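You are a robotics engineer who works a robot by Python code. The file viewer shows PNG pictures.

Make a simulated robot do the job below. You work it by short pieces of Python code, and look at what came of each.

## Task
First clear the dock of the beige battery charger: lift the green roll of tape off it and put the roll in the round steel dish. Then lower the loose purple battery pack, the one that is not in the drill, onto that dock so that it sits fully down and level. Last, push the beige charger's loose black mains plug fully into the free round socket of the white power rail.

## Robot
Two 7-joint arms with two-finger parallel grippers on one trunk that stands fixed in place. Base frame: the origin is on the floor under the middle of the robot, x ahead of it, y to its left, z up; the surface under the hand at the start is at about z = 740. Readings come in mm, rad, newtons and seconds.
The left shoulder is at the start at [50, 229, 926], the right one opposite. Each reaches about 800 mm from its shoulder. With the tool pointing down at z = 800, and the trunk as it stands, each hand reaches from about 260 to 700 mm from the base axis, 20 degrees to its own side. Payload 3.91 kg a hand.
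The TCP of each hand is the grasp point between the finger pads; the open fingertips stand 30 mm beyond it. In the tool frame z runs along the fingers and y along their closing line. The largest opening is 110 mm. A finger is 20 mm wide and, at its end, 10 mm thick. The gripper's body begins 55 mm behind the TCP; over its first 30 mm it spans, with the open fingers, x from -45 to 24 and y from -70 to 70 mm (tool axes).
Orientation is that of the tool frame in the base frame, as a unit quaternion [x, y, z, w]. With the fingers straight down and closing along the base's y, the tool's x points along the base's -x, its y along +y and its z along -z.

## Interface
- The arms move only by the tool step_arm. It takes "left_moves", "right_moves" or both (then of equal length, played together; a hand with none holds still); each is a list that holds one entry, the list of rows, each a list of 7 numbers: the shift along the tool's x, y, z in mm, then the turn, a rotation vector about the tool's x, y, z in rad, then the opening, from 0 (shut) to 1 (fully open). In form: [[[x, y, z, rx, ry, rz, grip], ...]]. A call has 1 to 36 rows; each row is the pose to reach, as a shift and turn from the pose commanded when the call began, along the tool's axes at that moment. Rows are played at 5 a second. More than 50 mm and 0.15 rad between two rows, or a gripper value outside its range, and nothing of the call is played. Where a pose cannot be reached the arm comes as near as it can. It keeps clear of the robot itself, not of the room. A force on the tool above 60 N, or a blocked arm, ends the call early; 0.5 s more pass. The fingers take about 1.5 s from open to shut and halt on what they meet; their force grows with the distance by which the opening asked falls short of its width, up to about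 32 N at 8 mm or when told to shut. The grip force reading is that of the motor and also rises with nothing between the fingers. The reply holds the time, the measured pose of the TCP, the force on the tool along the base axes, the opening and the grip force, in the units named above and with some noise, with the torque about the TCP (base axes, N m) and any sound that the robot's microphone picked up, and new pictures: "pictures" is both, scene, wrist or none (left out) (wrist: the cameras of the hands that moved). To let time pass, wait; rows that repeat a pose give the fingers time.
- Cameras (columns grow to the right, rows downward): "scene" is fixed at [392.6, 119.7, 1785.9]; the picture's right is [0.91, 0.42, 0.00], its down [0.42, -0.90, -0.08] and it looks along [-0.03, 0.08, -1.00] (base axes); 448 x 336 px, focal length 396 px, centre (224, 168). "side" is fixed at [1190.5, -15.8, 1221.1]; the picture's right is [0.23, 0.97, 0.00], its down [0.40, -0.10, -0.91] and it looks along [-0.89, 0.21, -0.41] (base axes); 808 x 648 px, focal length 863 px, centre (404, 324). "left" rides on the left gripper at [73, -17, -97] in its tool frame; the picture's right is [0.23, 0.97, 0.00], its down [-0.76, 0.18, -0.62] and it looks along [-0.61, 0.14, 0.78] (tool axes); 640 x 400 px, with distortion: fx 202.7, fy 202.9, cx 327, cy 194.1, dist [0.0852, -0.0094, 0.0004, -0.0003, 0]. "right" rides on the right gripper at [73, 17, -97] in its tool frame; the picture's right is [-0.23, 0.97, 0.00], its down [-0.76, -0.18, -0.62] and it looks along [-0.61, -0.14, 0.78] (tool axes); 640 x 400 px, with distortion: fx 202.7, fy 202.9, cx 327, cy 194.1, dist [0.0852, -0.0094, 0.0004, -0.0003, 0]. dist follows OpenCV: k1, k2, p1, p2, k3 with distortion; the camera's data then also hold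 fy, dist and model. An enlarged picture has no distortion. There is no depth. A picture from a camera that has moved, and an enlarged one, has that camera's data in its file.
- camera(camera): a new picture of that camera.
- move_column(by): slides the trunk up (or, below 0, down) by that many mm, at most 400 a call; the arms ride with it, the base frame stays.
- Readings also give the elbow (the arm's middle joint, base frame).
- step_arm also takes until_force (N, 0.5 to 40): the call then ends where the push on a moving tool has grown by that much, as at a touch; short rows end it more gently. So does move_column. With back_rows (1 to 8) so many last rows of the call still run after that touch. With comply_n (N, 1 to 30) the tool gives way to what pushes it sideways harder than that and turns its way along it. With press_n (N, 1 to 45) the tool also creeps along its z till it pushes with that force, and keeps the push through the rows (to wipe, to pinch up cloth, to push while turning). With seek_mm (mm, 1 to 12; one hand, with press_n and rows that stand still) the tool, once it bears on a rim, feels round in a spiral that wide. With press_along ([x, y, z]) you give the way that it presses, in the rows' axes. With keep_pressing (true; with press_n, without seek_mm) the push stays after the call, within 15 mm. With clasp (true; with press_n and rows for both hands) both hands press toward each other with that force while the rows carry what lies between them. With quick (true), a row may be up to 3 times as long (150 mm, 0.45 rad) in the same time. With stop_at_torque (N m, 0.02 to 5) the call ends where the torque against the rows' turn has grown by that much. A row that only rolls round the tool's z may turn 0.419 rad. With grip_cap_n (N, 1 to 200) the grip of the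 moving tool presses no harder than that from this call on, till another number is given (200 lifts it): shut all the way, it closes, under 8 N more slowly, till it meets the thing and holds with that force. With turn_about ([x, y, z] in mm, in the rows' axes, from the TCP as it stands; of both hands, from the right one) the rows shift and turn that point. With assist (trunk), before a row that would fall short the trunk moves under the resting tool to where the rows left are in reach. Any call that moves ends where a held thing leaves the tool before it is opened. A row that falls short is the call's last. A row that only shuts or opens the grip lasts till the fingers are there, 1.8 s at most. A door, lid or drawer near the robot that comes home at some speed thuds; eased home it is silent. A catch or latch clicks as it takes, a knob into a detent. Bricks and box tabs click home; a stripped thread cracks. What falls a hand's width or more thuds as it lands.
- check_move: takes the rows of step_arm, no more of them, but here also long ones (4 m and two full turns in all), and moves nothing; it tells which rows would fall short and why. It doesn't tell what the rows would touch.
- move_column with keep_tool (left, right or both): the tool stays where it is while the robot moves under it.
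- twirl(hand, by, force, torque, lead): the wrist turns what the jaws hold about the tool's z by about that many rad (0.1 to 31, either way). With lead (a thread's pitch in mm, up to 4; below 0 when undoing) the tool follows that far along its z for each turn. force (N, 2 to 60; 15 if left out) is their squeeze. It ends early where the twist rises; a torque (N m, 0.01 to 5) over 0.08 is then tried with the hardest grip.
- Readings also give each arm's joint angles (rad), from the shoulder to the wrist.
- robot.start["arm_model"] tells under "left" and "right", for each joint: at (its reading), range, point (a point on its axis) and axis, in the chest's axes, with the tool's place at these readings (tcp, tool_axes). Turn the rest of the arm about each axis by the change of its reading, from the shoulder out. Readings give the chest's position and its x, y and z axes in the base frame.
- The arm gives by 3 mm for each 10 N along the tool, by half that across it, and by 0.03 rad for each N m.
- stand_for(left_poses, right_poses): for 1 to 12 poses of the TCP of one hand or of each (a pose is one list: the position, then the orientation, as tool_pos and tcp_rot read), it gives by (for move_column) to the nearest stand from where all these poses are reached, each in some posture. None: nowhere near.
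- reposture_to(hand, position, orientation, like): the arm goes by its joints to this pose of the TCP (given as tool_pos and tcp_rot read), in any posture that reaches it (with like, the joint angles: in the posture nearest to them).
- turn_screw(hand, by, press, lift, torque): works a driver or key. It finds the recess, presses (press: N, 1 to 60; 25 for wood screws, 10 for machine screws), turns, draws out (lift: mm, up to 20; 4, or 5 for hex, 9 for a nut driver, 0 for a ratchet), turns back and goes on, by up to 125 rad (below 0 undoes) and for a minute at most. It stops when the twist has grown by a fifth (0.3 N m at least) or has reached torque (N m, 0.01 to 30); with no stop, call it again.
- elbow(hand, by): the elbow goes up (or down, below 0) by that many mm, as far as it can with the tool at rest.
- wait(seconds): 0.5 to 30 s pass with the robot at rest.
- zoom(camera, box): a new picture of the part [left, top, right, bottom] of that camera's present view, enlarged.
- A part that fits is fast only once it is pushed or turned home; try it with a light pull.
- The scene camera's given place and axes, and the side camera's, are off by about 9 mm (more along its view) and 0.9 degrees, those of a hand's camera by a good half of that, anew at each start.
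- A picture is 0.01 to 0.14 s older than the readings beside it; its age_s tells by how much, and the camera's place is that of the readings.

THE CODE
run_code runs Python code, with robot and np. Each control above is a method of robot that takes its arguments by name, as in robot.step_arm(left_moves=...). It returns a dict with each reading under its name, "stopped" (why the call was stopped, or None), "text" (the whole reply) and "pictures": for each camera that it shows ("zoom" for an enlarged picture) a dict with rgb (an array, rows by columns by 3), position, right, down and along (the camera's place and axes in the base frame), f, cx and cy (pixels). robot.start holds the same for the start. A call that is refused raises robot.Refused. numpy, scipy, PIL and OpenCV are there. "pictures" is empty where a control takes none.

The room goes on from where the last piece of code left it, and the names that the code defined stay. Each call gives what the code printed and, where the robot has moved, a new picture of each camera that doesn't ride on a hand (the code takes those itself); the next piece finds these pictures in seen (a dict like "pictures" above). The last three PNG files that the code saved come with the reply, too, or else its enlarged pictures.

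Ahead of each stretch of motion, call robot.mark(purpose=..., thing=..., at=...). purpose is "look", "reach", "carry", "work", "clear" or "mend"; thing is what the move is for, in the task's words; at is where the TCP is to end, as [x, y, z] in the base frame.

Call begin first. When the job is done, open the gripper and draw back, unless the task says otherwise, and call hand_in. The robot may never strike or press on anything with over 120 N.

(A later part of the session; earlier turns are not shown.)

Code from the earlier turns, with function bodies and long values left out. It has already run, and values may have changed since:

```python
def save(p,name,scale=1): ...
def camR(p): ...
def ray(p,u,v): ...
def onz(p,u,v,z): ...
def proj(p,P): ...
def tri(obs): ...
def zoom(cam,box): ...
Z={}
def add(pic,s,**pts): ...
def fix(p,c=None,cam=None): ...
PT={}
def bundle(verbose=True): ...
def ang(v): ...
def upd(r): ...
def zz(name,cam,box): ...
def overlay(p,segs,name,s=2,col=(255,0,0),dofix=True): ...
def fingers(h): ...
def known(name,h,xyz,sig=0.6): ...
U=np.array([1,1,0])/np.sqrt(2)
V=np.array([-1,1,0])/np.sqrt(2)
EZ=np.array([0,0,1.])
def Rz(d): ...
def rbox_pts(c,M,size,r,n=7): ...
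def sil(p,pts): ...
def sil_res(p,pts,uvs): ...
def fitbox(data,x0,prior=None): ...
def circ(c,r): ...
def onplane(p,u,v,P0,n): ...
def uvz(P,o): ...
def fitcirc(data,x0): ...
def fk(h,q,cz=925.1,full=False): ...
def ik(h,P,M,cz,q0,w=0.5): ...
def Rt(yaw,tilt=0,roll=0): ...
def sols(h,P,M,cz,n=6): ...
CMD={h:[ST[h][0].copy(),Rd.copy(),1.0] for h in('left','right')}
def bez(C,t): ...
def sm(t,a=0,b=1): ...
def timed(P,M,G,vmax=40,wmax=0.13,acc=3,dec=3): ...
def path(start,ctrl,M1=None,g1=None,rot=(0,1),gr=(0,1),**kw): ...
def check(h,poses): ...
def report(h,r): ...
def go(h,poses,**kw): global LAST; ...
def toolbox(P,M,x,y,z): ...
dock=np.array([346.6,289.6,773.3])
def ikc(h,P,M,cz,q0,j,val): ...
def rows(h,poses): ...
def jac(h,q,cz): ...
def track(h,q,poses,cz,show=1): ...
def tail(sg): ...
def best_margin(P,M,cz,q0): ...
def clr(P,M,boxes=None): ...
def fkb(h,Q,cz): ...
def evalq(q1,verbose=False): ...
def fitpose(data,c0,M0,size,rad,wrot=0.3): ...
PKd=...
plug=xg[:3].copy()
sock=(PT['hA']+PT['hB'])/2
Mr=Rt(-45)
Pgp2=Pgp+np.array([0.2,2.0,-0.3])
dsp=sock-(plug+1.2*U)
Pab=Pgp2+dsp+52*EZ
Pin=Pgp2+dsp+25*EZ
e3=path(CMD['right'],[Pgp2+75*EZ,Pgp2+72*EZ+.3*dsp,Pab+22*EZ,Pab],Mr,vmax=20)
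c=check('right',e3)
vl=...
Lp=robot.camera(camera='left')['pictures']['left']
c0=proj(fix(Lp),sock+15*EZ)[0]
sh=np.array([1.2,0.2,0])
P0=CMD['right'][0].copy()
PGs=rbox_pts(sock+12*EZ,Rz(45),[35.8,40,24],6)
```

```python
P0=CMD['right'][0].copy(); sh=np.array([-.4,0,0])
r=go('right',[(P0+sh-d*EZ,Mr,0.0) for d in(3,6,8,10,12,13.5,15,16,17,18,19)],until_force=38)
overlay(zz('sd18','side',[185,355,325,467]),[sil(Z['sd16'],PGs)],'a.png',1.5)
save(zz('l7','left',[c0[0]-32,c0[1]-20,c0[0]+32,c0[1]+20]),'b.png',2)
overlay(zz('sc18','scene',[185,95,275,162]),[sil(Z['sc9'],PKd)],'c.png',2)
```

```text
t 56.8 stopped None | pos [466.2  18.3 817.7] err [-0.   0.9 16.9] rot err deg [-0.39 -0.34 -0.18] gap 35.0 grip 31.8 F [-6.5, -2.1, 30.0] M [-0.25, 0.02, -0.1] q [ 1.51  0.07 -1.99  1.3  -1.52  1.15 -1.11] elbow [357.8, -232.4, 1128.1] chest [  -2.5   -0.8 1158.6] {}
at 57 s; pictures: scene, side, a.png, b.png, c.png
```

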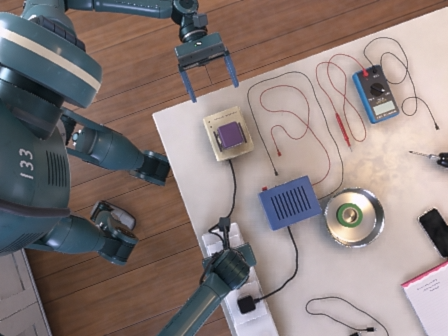

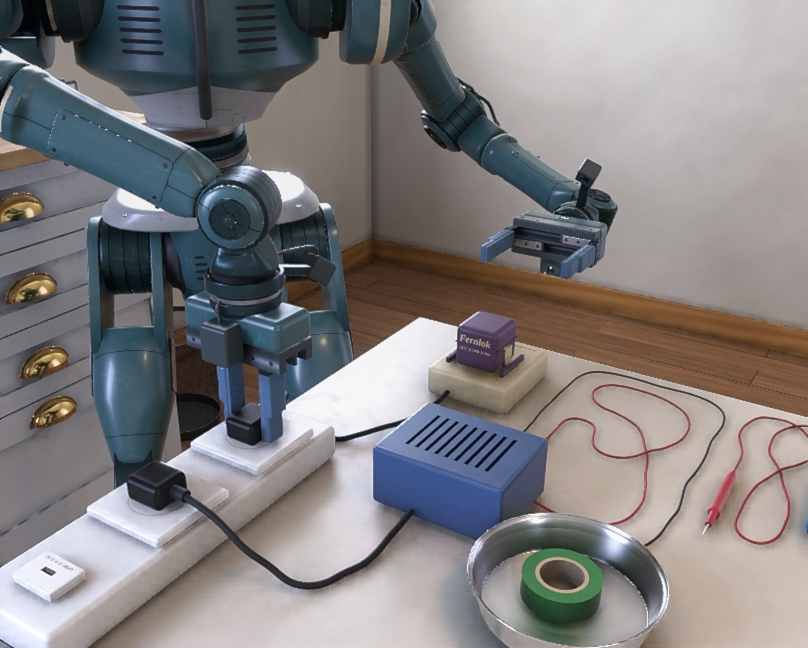

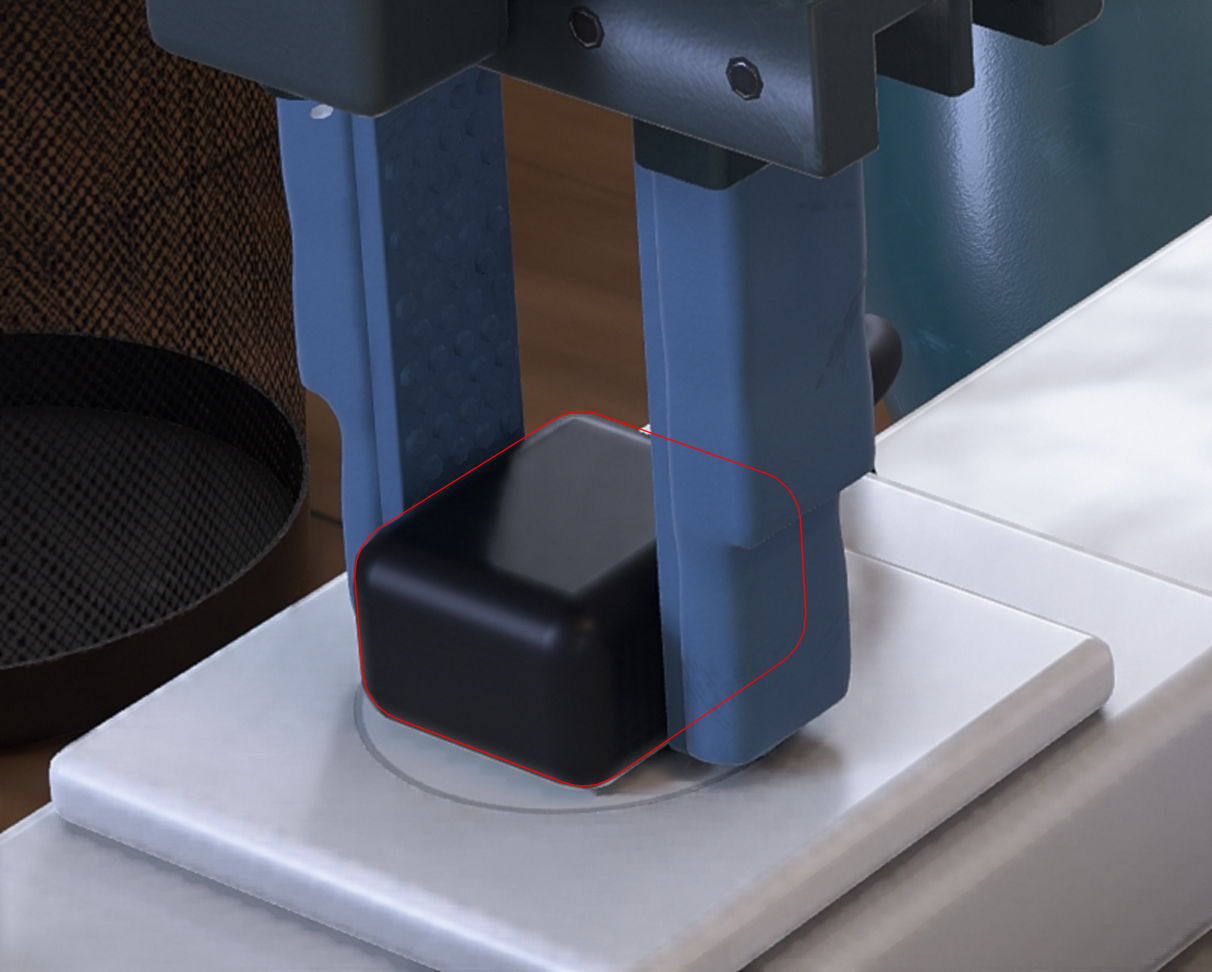

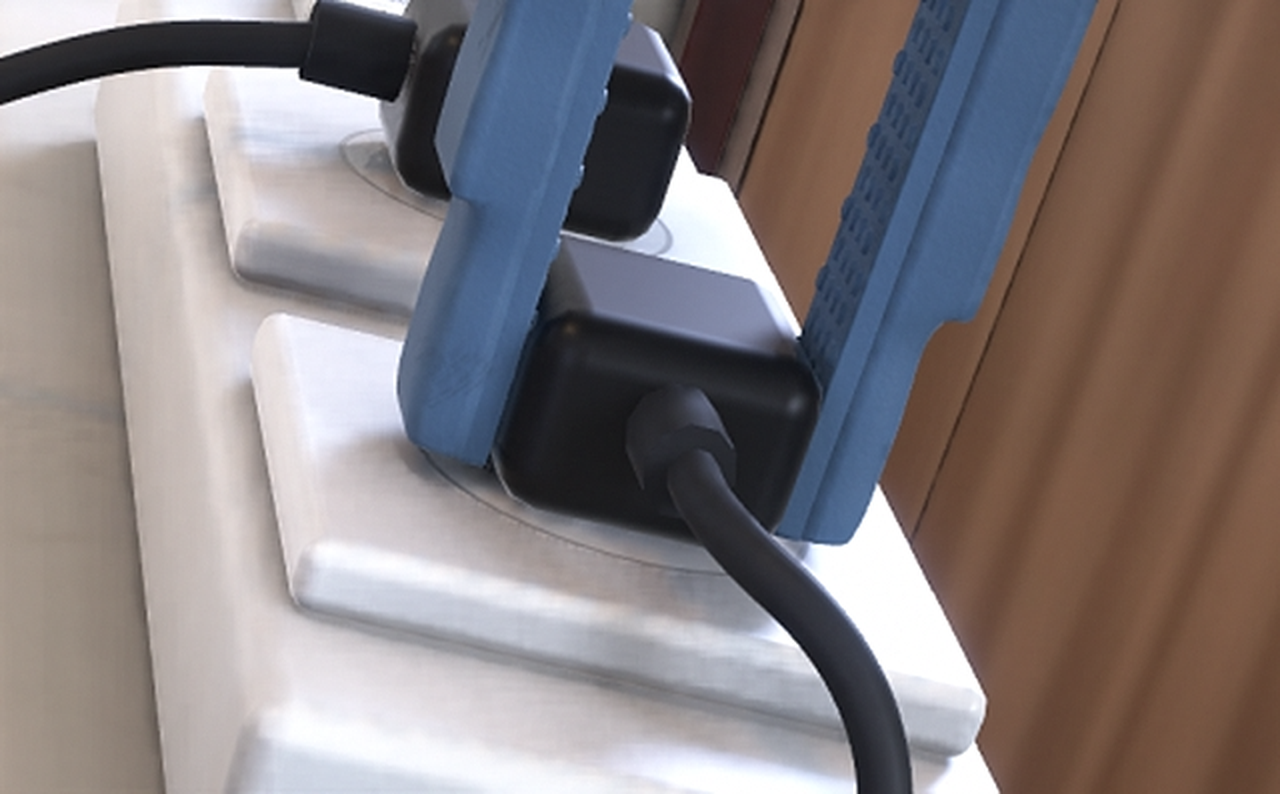

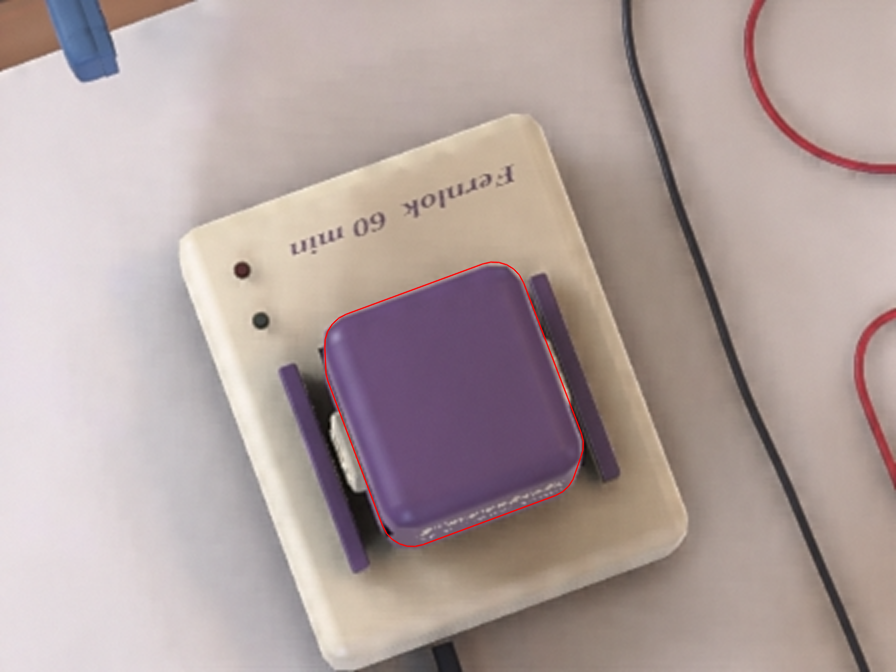

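```python
print(LAST['text'])
save(zz('sd19','side',[100,390,320,566]),'a.png',1.5)
Lp=robot.camera(camera='left')['pictures']['left']; Lp['cam']='left'
c1_=proj(fix(Lp),dock+20*V+10*EZ)[0]
save(zz('l8','left',[c1_[0]-80,c1_[1]-50,c1_[0]+80,c1_[1]+50]),'b.png',2)
for k in('sc12','sc18'):
    for n in('ledR','ledG'):
        u,v=proj(fix(Z[k]),PT[n])[0].astype(int); print(k,n,Z[k]['rgb'][v-1:v+2,u-1:u+2].mean((0,1)))
```

```text
time: 56.8
left_tool_pos: [259.2, 374.1, 866.6]
left_tcp_rot: [0.653, -0.272, 0.653, 0.27]
left_wrist_force: [0.5, 0.3, 0.2]
left_moment: [0.01, 0.01, -0.02]
left_finger_gap: 94.3
left_gripper_force: 0.1
left_joint angles: [-0.798, 0.483, 0.599, 1.798, 2.44, -1.204, 1.29]
left_elbow: [-130.4, 384.0, 955.9]
right_tool_pos: [466.2, 18.3, 817.7]
right_tcp_rot: [0.384, 0.923, -0.002, 0.004]
right_wrist_force: [-6.5, -2.1, 30.0]
right_moment: [-0.25, 0.02, -0.1]
right_finger_gap: 35.0
right_gripper_force: 31.8
right_joint angles: [1.506, 0.07, -1.993, 1.304, -1.525, 1.147, -1.114]
right_elbow: [357.8, -232.4, 1128.1]
right joints allow a turn about the tool's z of: [4.189, -1.745]
trunk travel left (down, up): [-377.0, 126.0]
chest position: [-2.5, -0.8, 1158.6]
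chest axes: [[1.0, 0.0, 0.0029], [0.0, 1.0, 0.0003], [-0.0029, -0.0003, 1.0]]
heard: snap, snap
sc12 ledR [92.33 54.44 55.67]
sc12 ledG [69.89 73.67 70.78]
sc18 ledR [86.56 51.89 52.22]
sc18 ledG [66.56 69.   65.78]
at 57 s; pictures: a.png, b.png
```

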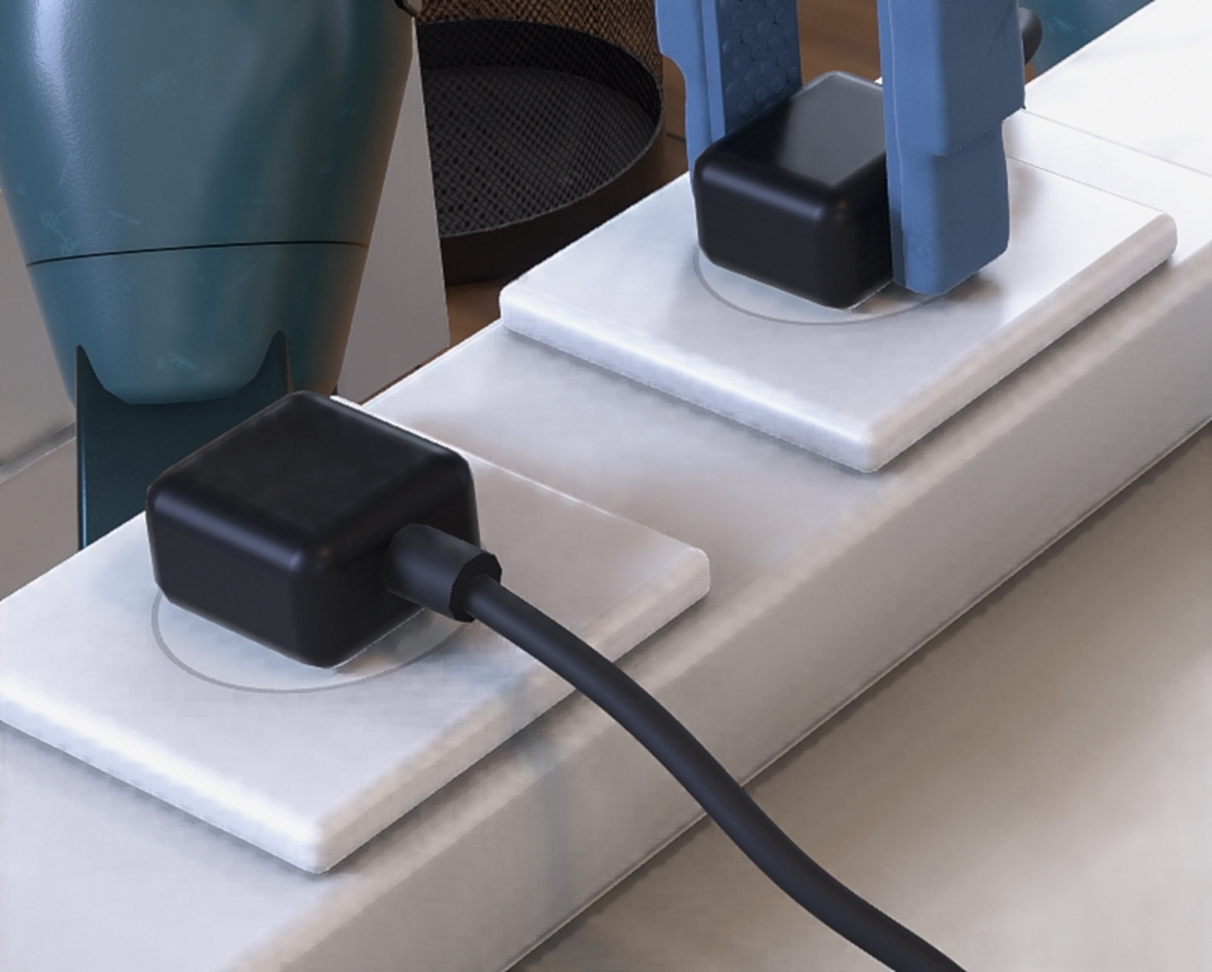

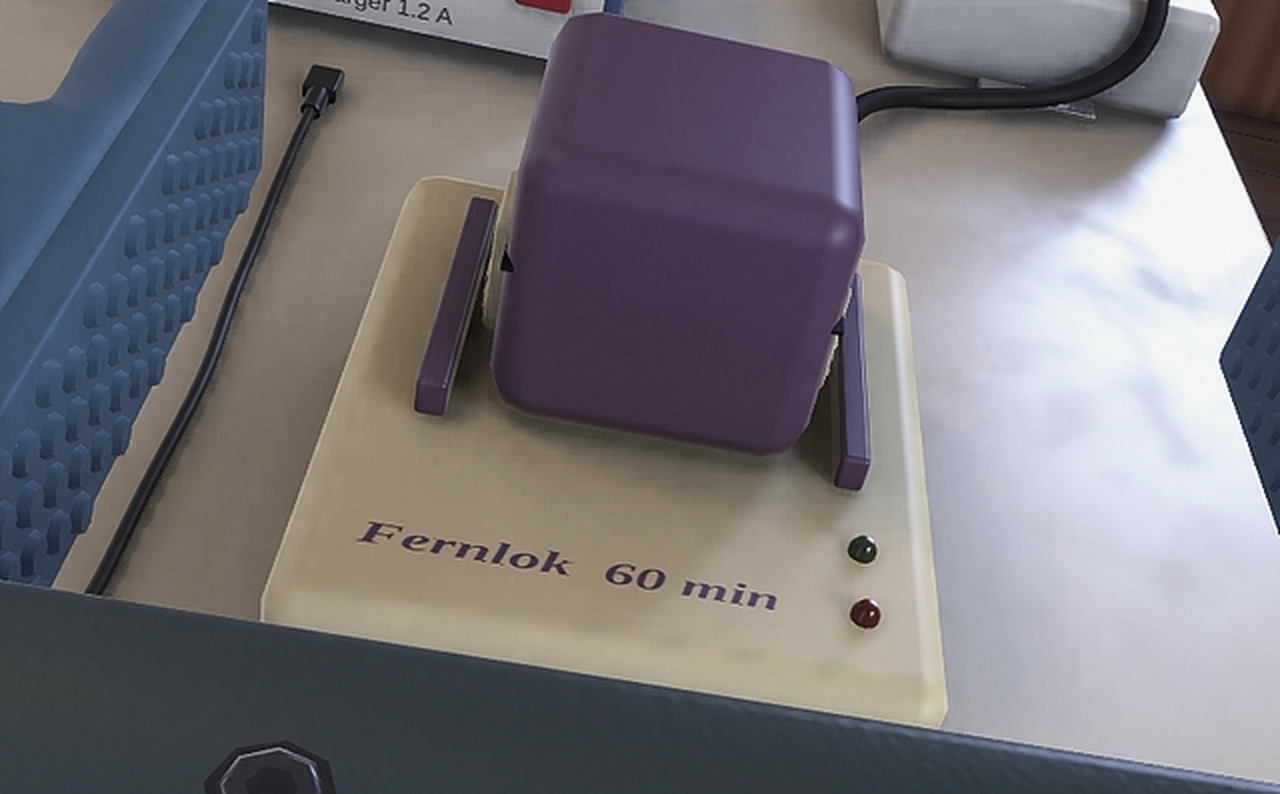

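```python
P0=CMD['right'][0].copy(); print(P0)
r=go('right',[(P0+d*EZ,Mr,0.0) for d in(6,12,16,18)])
print(r['heard'])
overlay(zz('sd20','side',[185,355,325,467]),[sil(Z['sd16'],PGs)],'a.png',1.5)
```

```text
[466.2  17.4 800.8]
t 57.8 stopped None | pos [466.2  18.1 817.7] err [-0.   0.7 -1.1] rot err deg [-0.04 -0.11 -0.03] gap 35.0 grip 32.1 F [1.3, 4.7, -7.8] M [0.06, -0.19, -0.13] q [ 1.51  0.08 -1.99  1.32 -1.53  1.14 -1.11] elbow [360.7, -235.3, 1128.7] chest [   0.8    1.1 1156.7] {}
Traceback (most recent call last):
  File "code42", line 4, in <module>
    print(r['heard'])
          ~^^^^^^^^^
KeyError: 'heard'
at 58 s; pictures: scene, side
```

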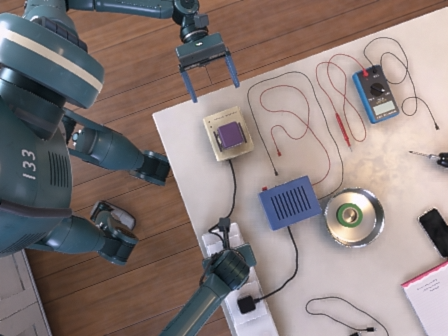

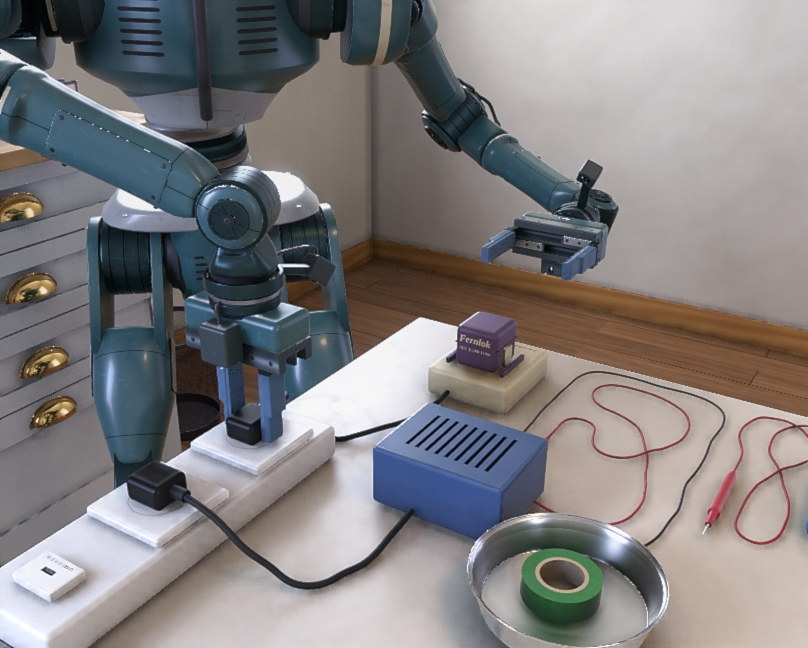

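```python
P0=CMD['right'][0].copy(); Pout=P0+np.array([-15,-45,135])
f1=path((P0,Mr,0.55),[P0+80*EZ,Pout],Mr,0.9,gr=(0.1,1),vmax=35)
c=check('right',f1)
robot.mark(purpose='clear',thing='black mains plug',at=Pout.round(1).tolist())
r=go('right',[(P0,Mr,0.55)]); print(r.get('heard'))
if r['right_finger_gap']>50 and 'every row' in c['text']:
    r=go('right',f1); print(r.get('heard'))
overlay(zz('sd21','side',[185,355,325,467]),[sil(Z['sd16'],PGs)],'a.png',1.5)
overlay(zz('sd22','side',[420,280,580,410]),[sil(Z['sd9'],PKd)],'b.png',1.5)
save(zz('l9','left',[230,95,430,235]),'c.png',2)
```

```text
7 rows: every row is in reach
t 59.0 stopped None | pos [466.3  18.1 818.1] err [ 0.1  0.7 -0.7] rot err deg [-0.24 -0.27 -0.03] gap 60.8 grip 0.0 F [0.5, 0.0, -0.6] M [0.01, -0.02, -0.03] q [ 1.51  0.08 -1.99  1.32 -1.53  1.15 -1.11] elbow [359.0, -235.9, 1129.5] chest [  -0.3   -0.6 1157. ] {'left_mean force': [0.31, -0.23, -0.39], 'right_mean force': [-0.27, 0.01, -0.85]}
None
t 61.0 stopped None | pos [450.7 -28.7 954.6] err [-0.5 -1.1  0.8] rot err deg [ 0.02 -0.26  0.23] gap 99.0 grip 0.1 F [-0.4, 0.2, 0.3] M [0.01, 0.01, -0.01] q [ 1.77  0.3  -1.86  1.62 -1.4   1.33 -1.08] elbow [348.3, -302.5, 1210.9] chest [  -0.3   -0.7 1157. ] {}
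None
at 61 s; pictures: scene, side, a.png, b.png, c.png
```

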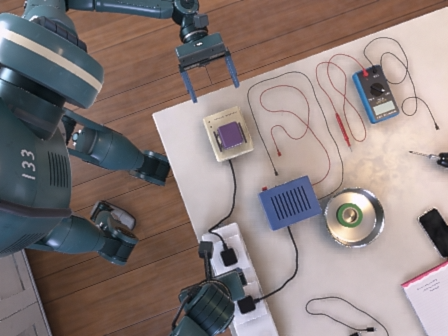

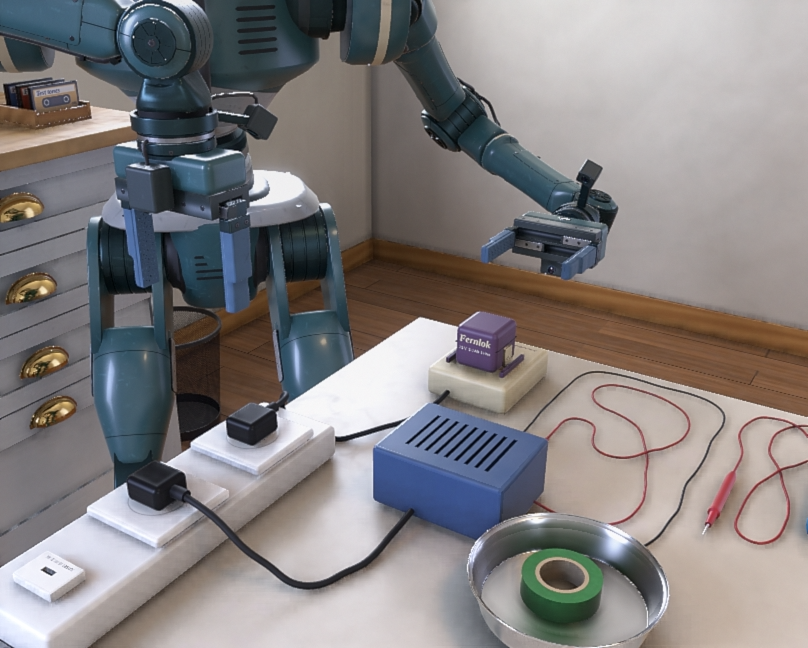

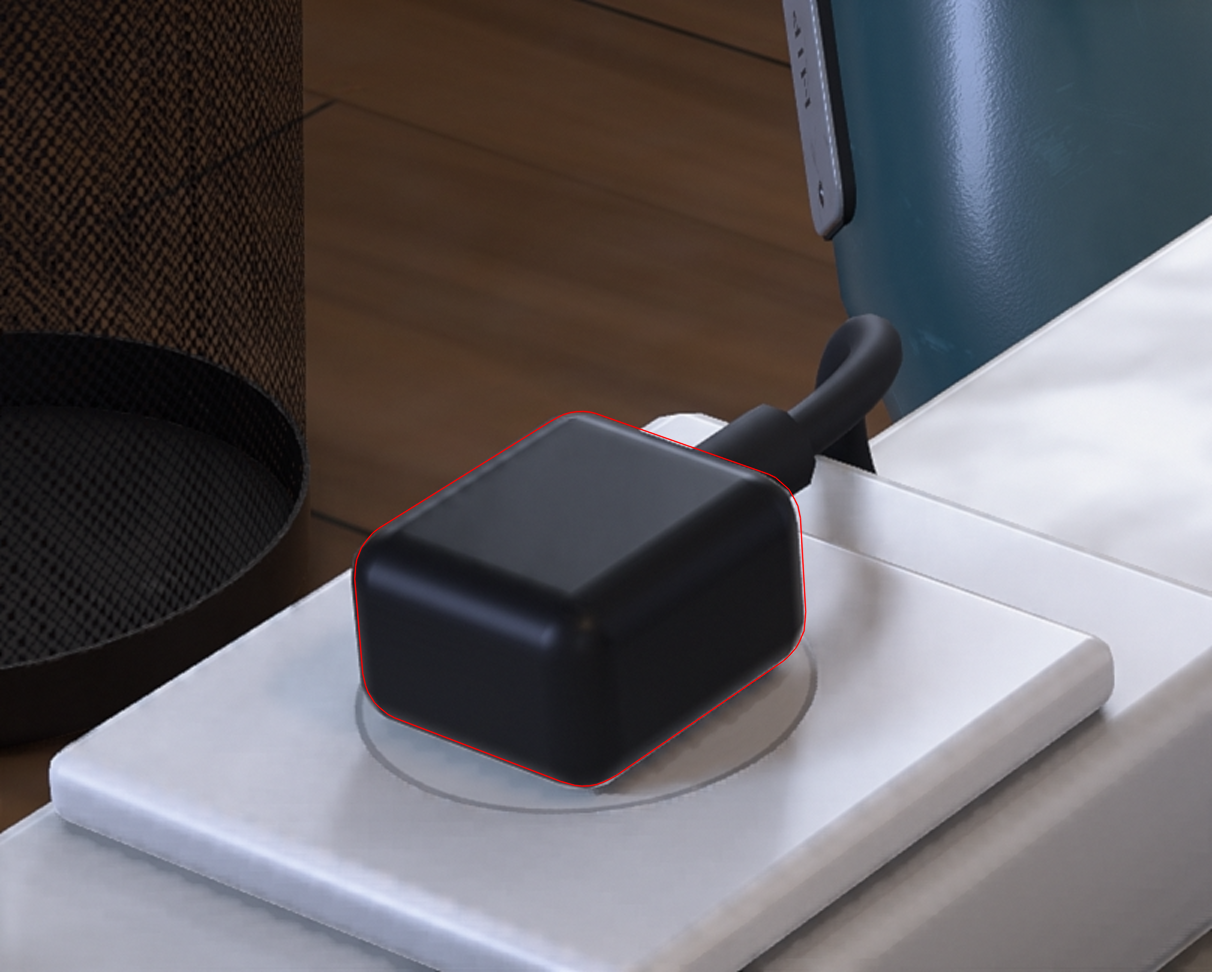

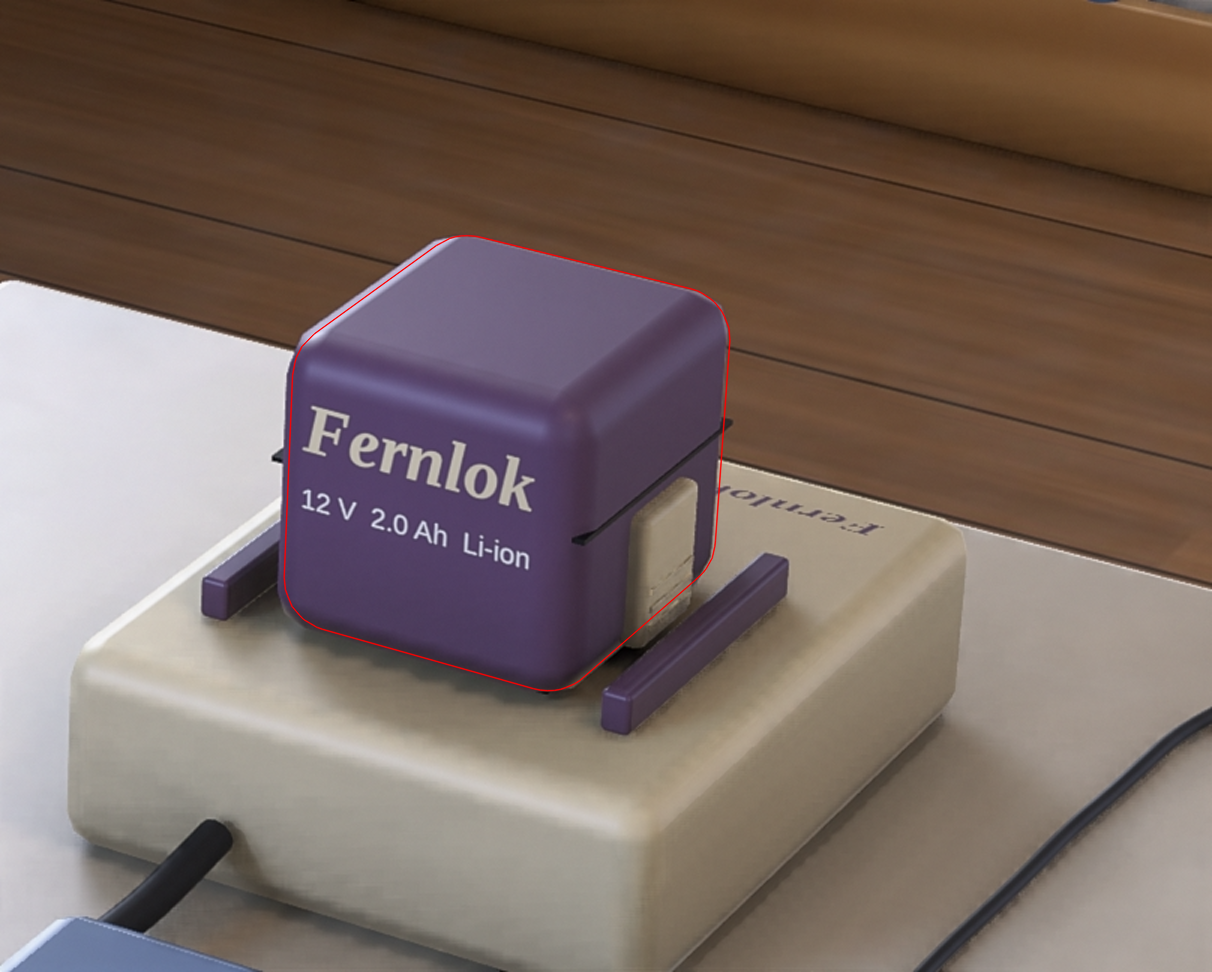

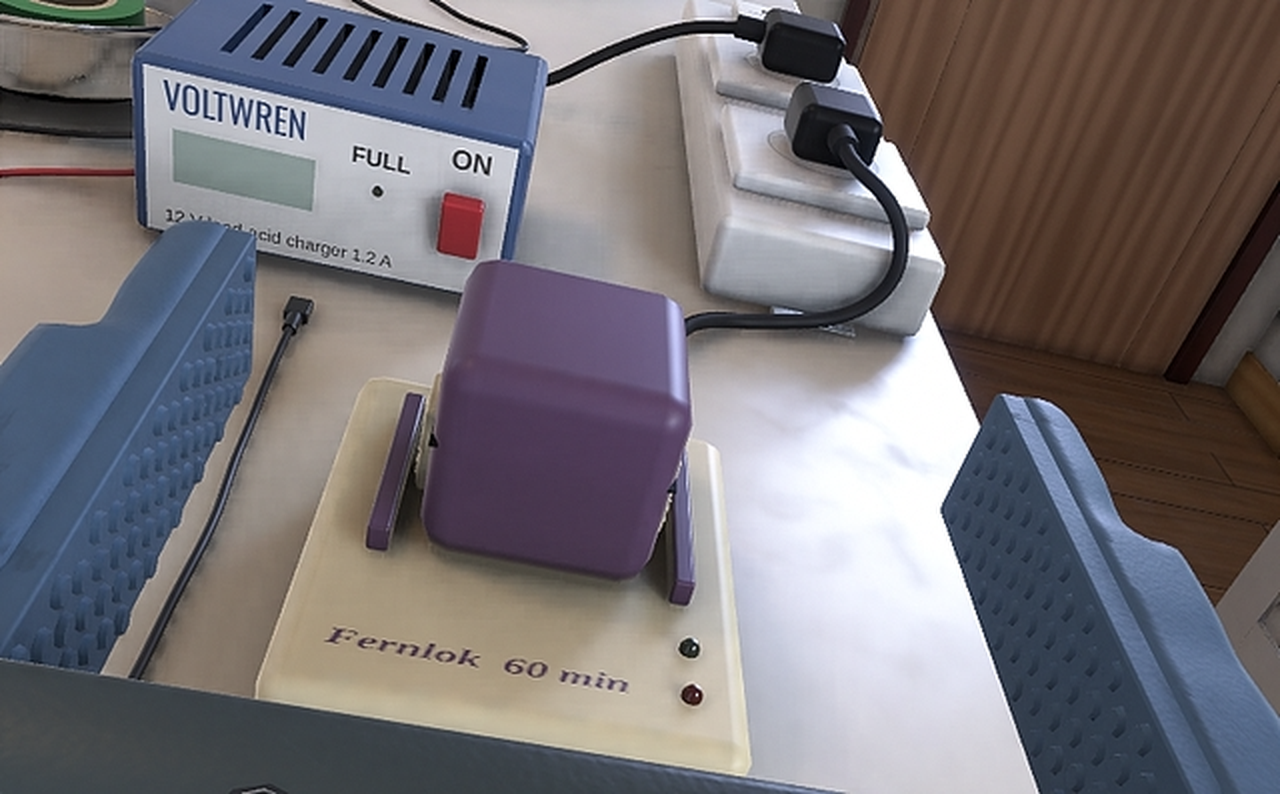

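```python
r=robot.wait(seconds=2); print(r.get('heard'))
save(zz('sc23','scene',[150,90,400,278]),'a.png',3)
save(zz('l10','left',[c1_[0]-80,c1_[1]-50,c1_[0]+80,c1_[1]+50]),'b.png',1)
save(robot.camera(camera='right')['pictures']['right'],'c.png',2)
```

```text
None
at 63 s; pictures: scene, side, a.png, b.png, c.png
```

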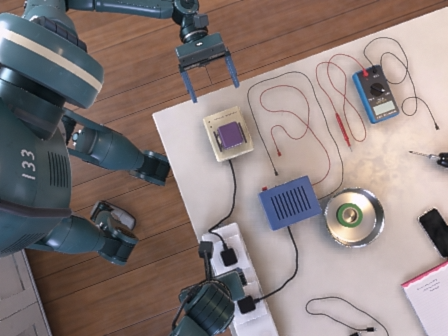

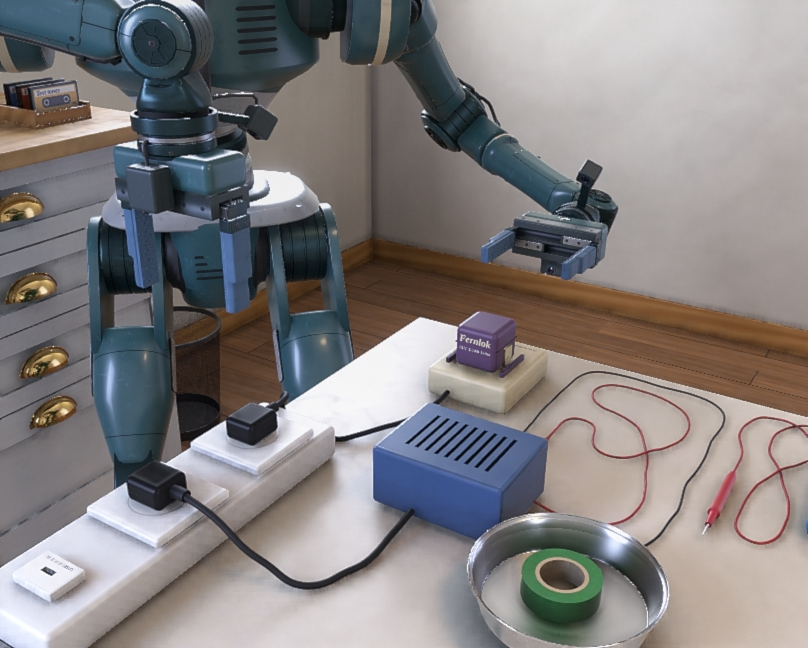

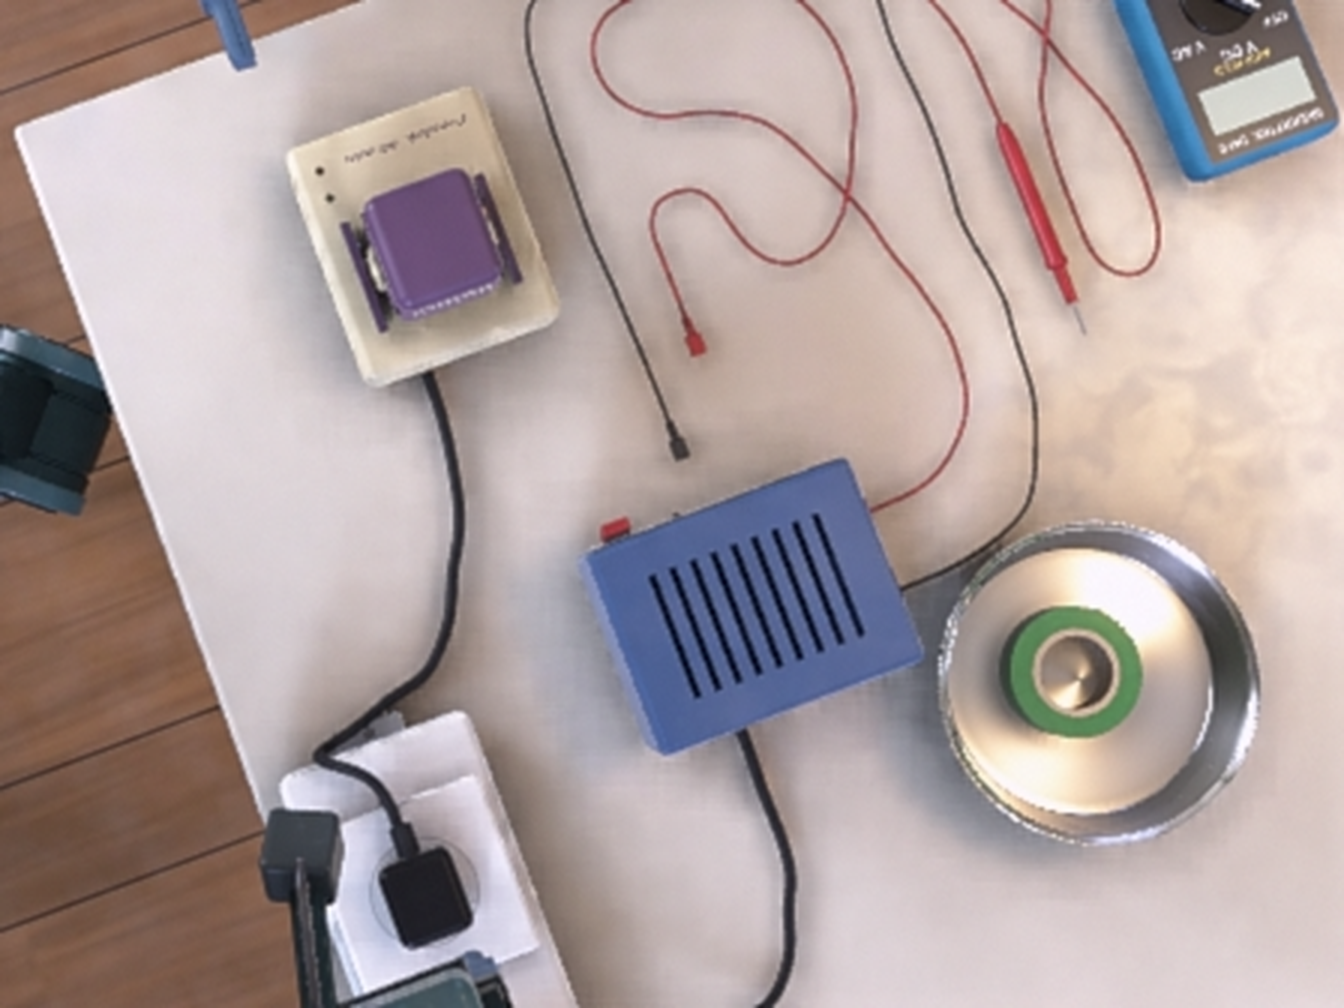

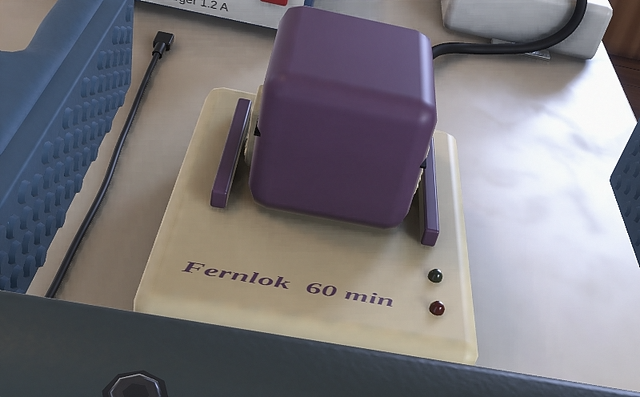

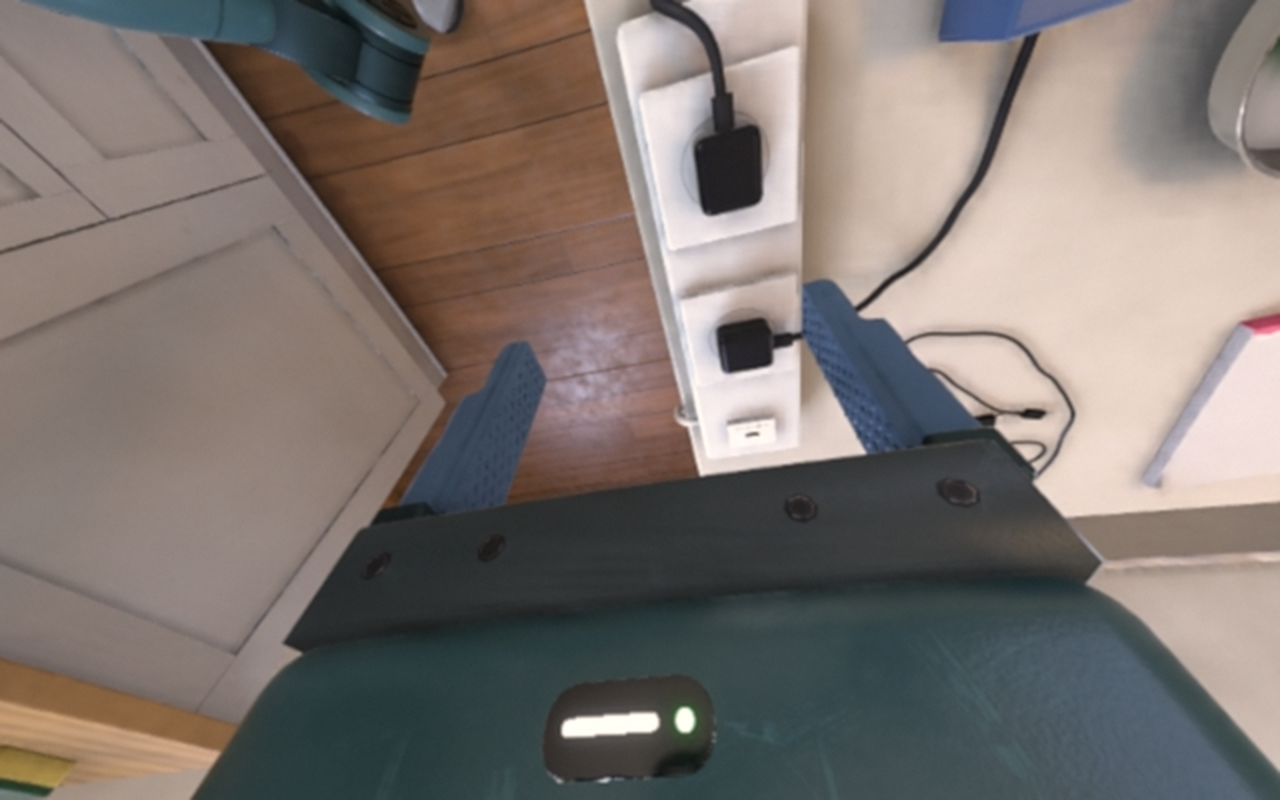

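Request:
hand_in()

```text
Handed in.
```

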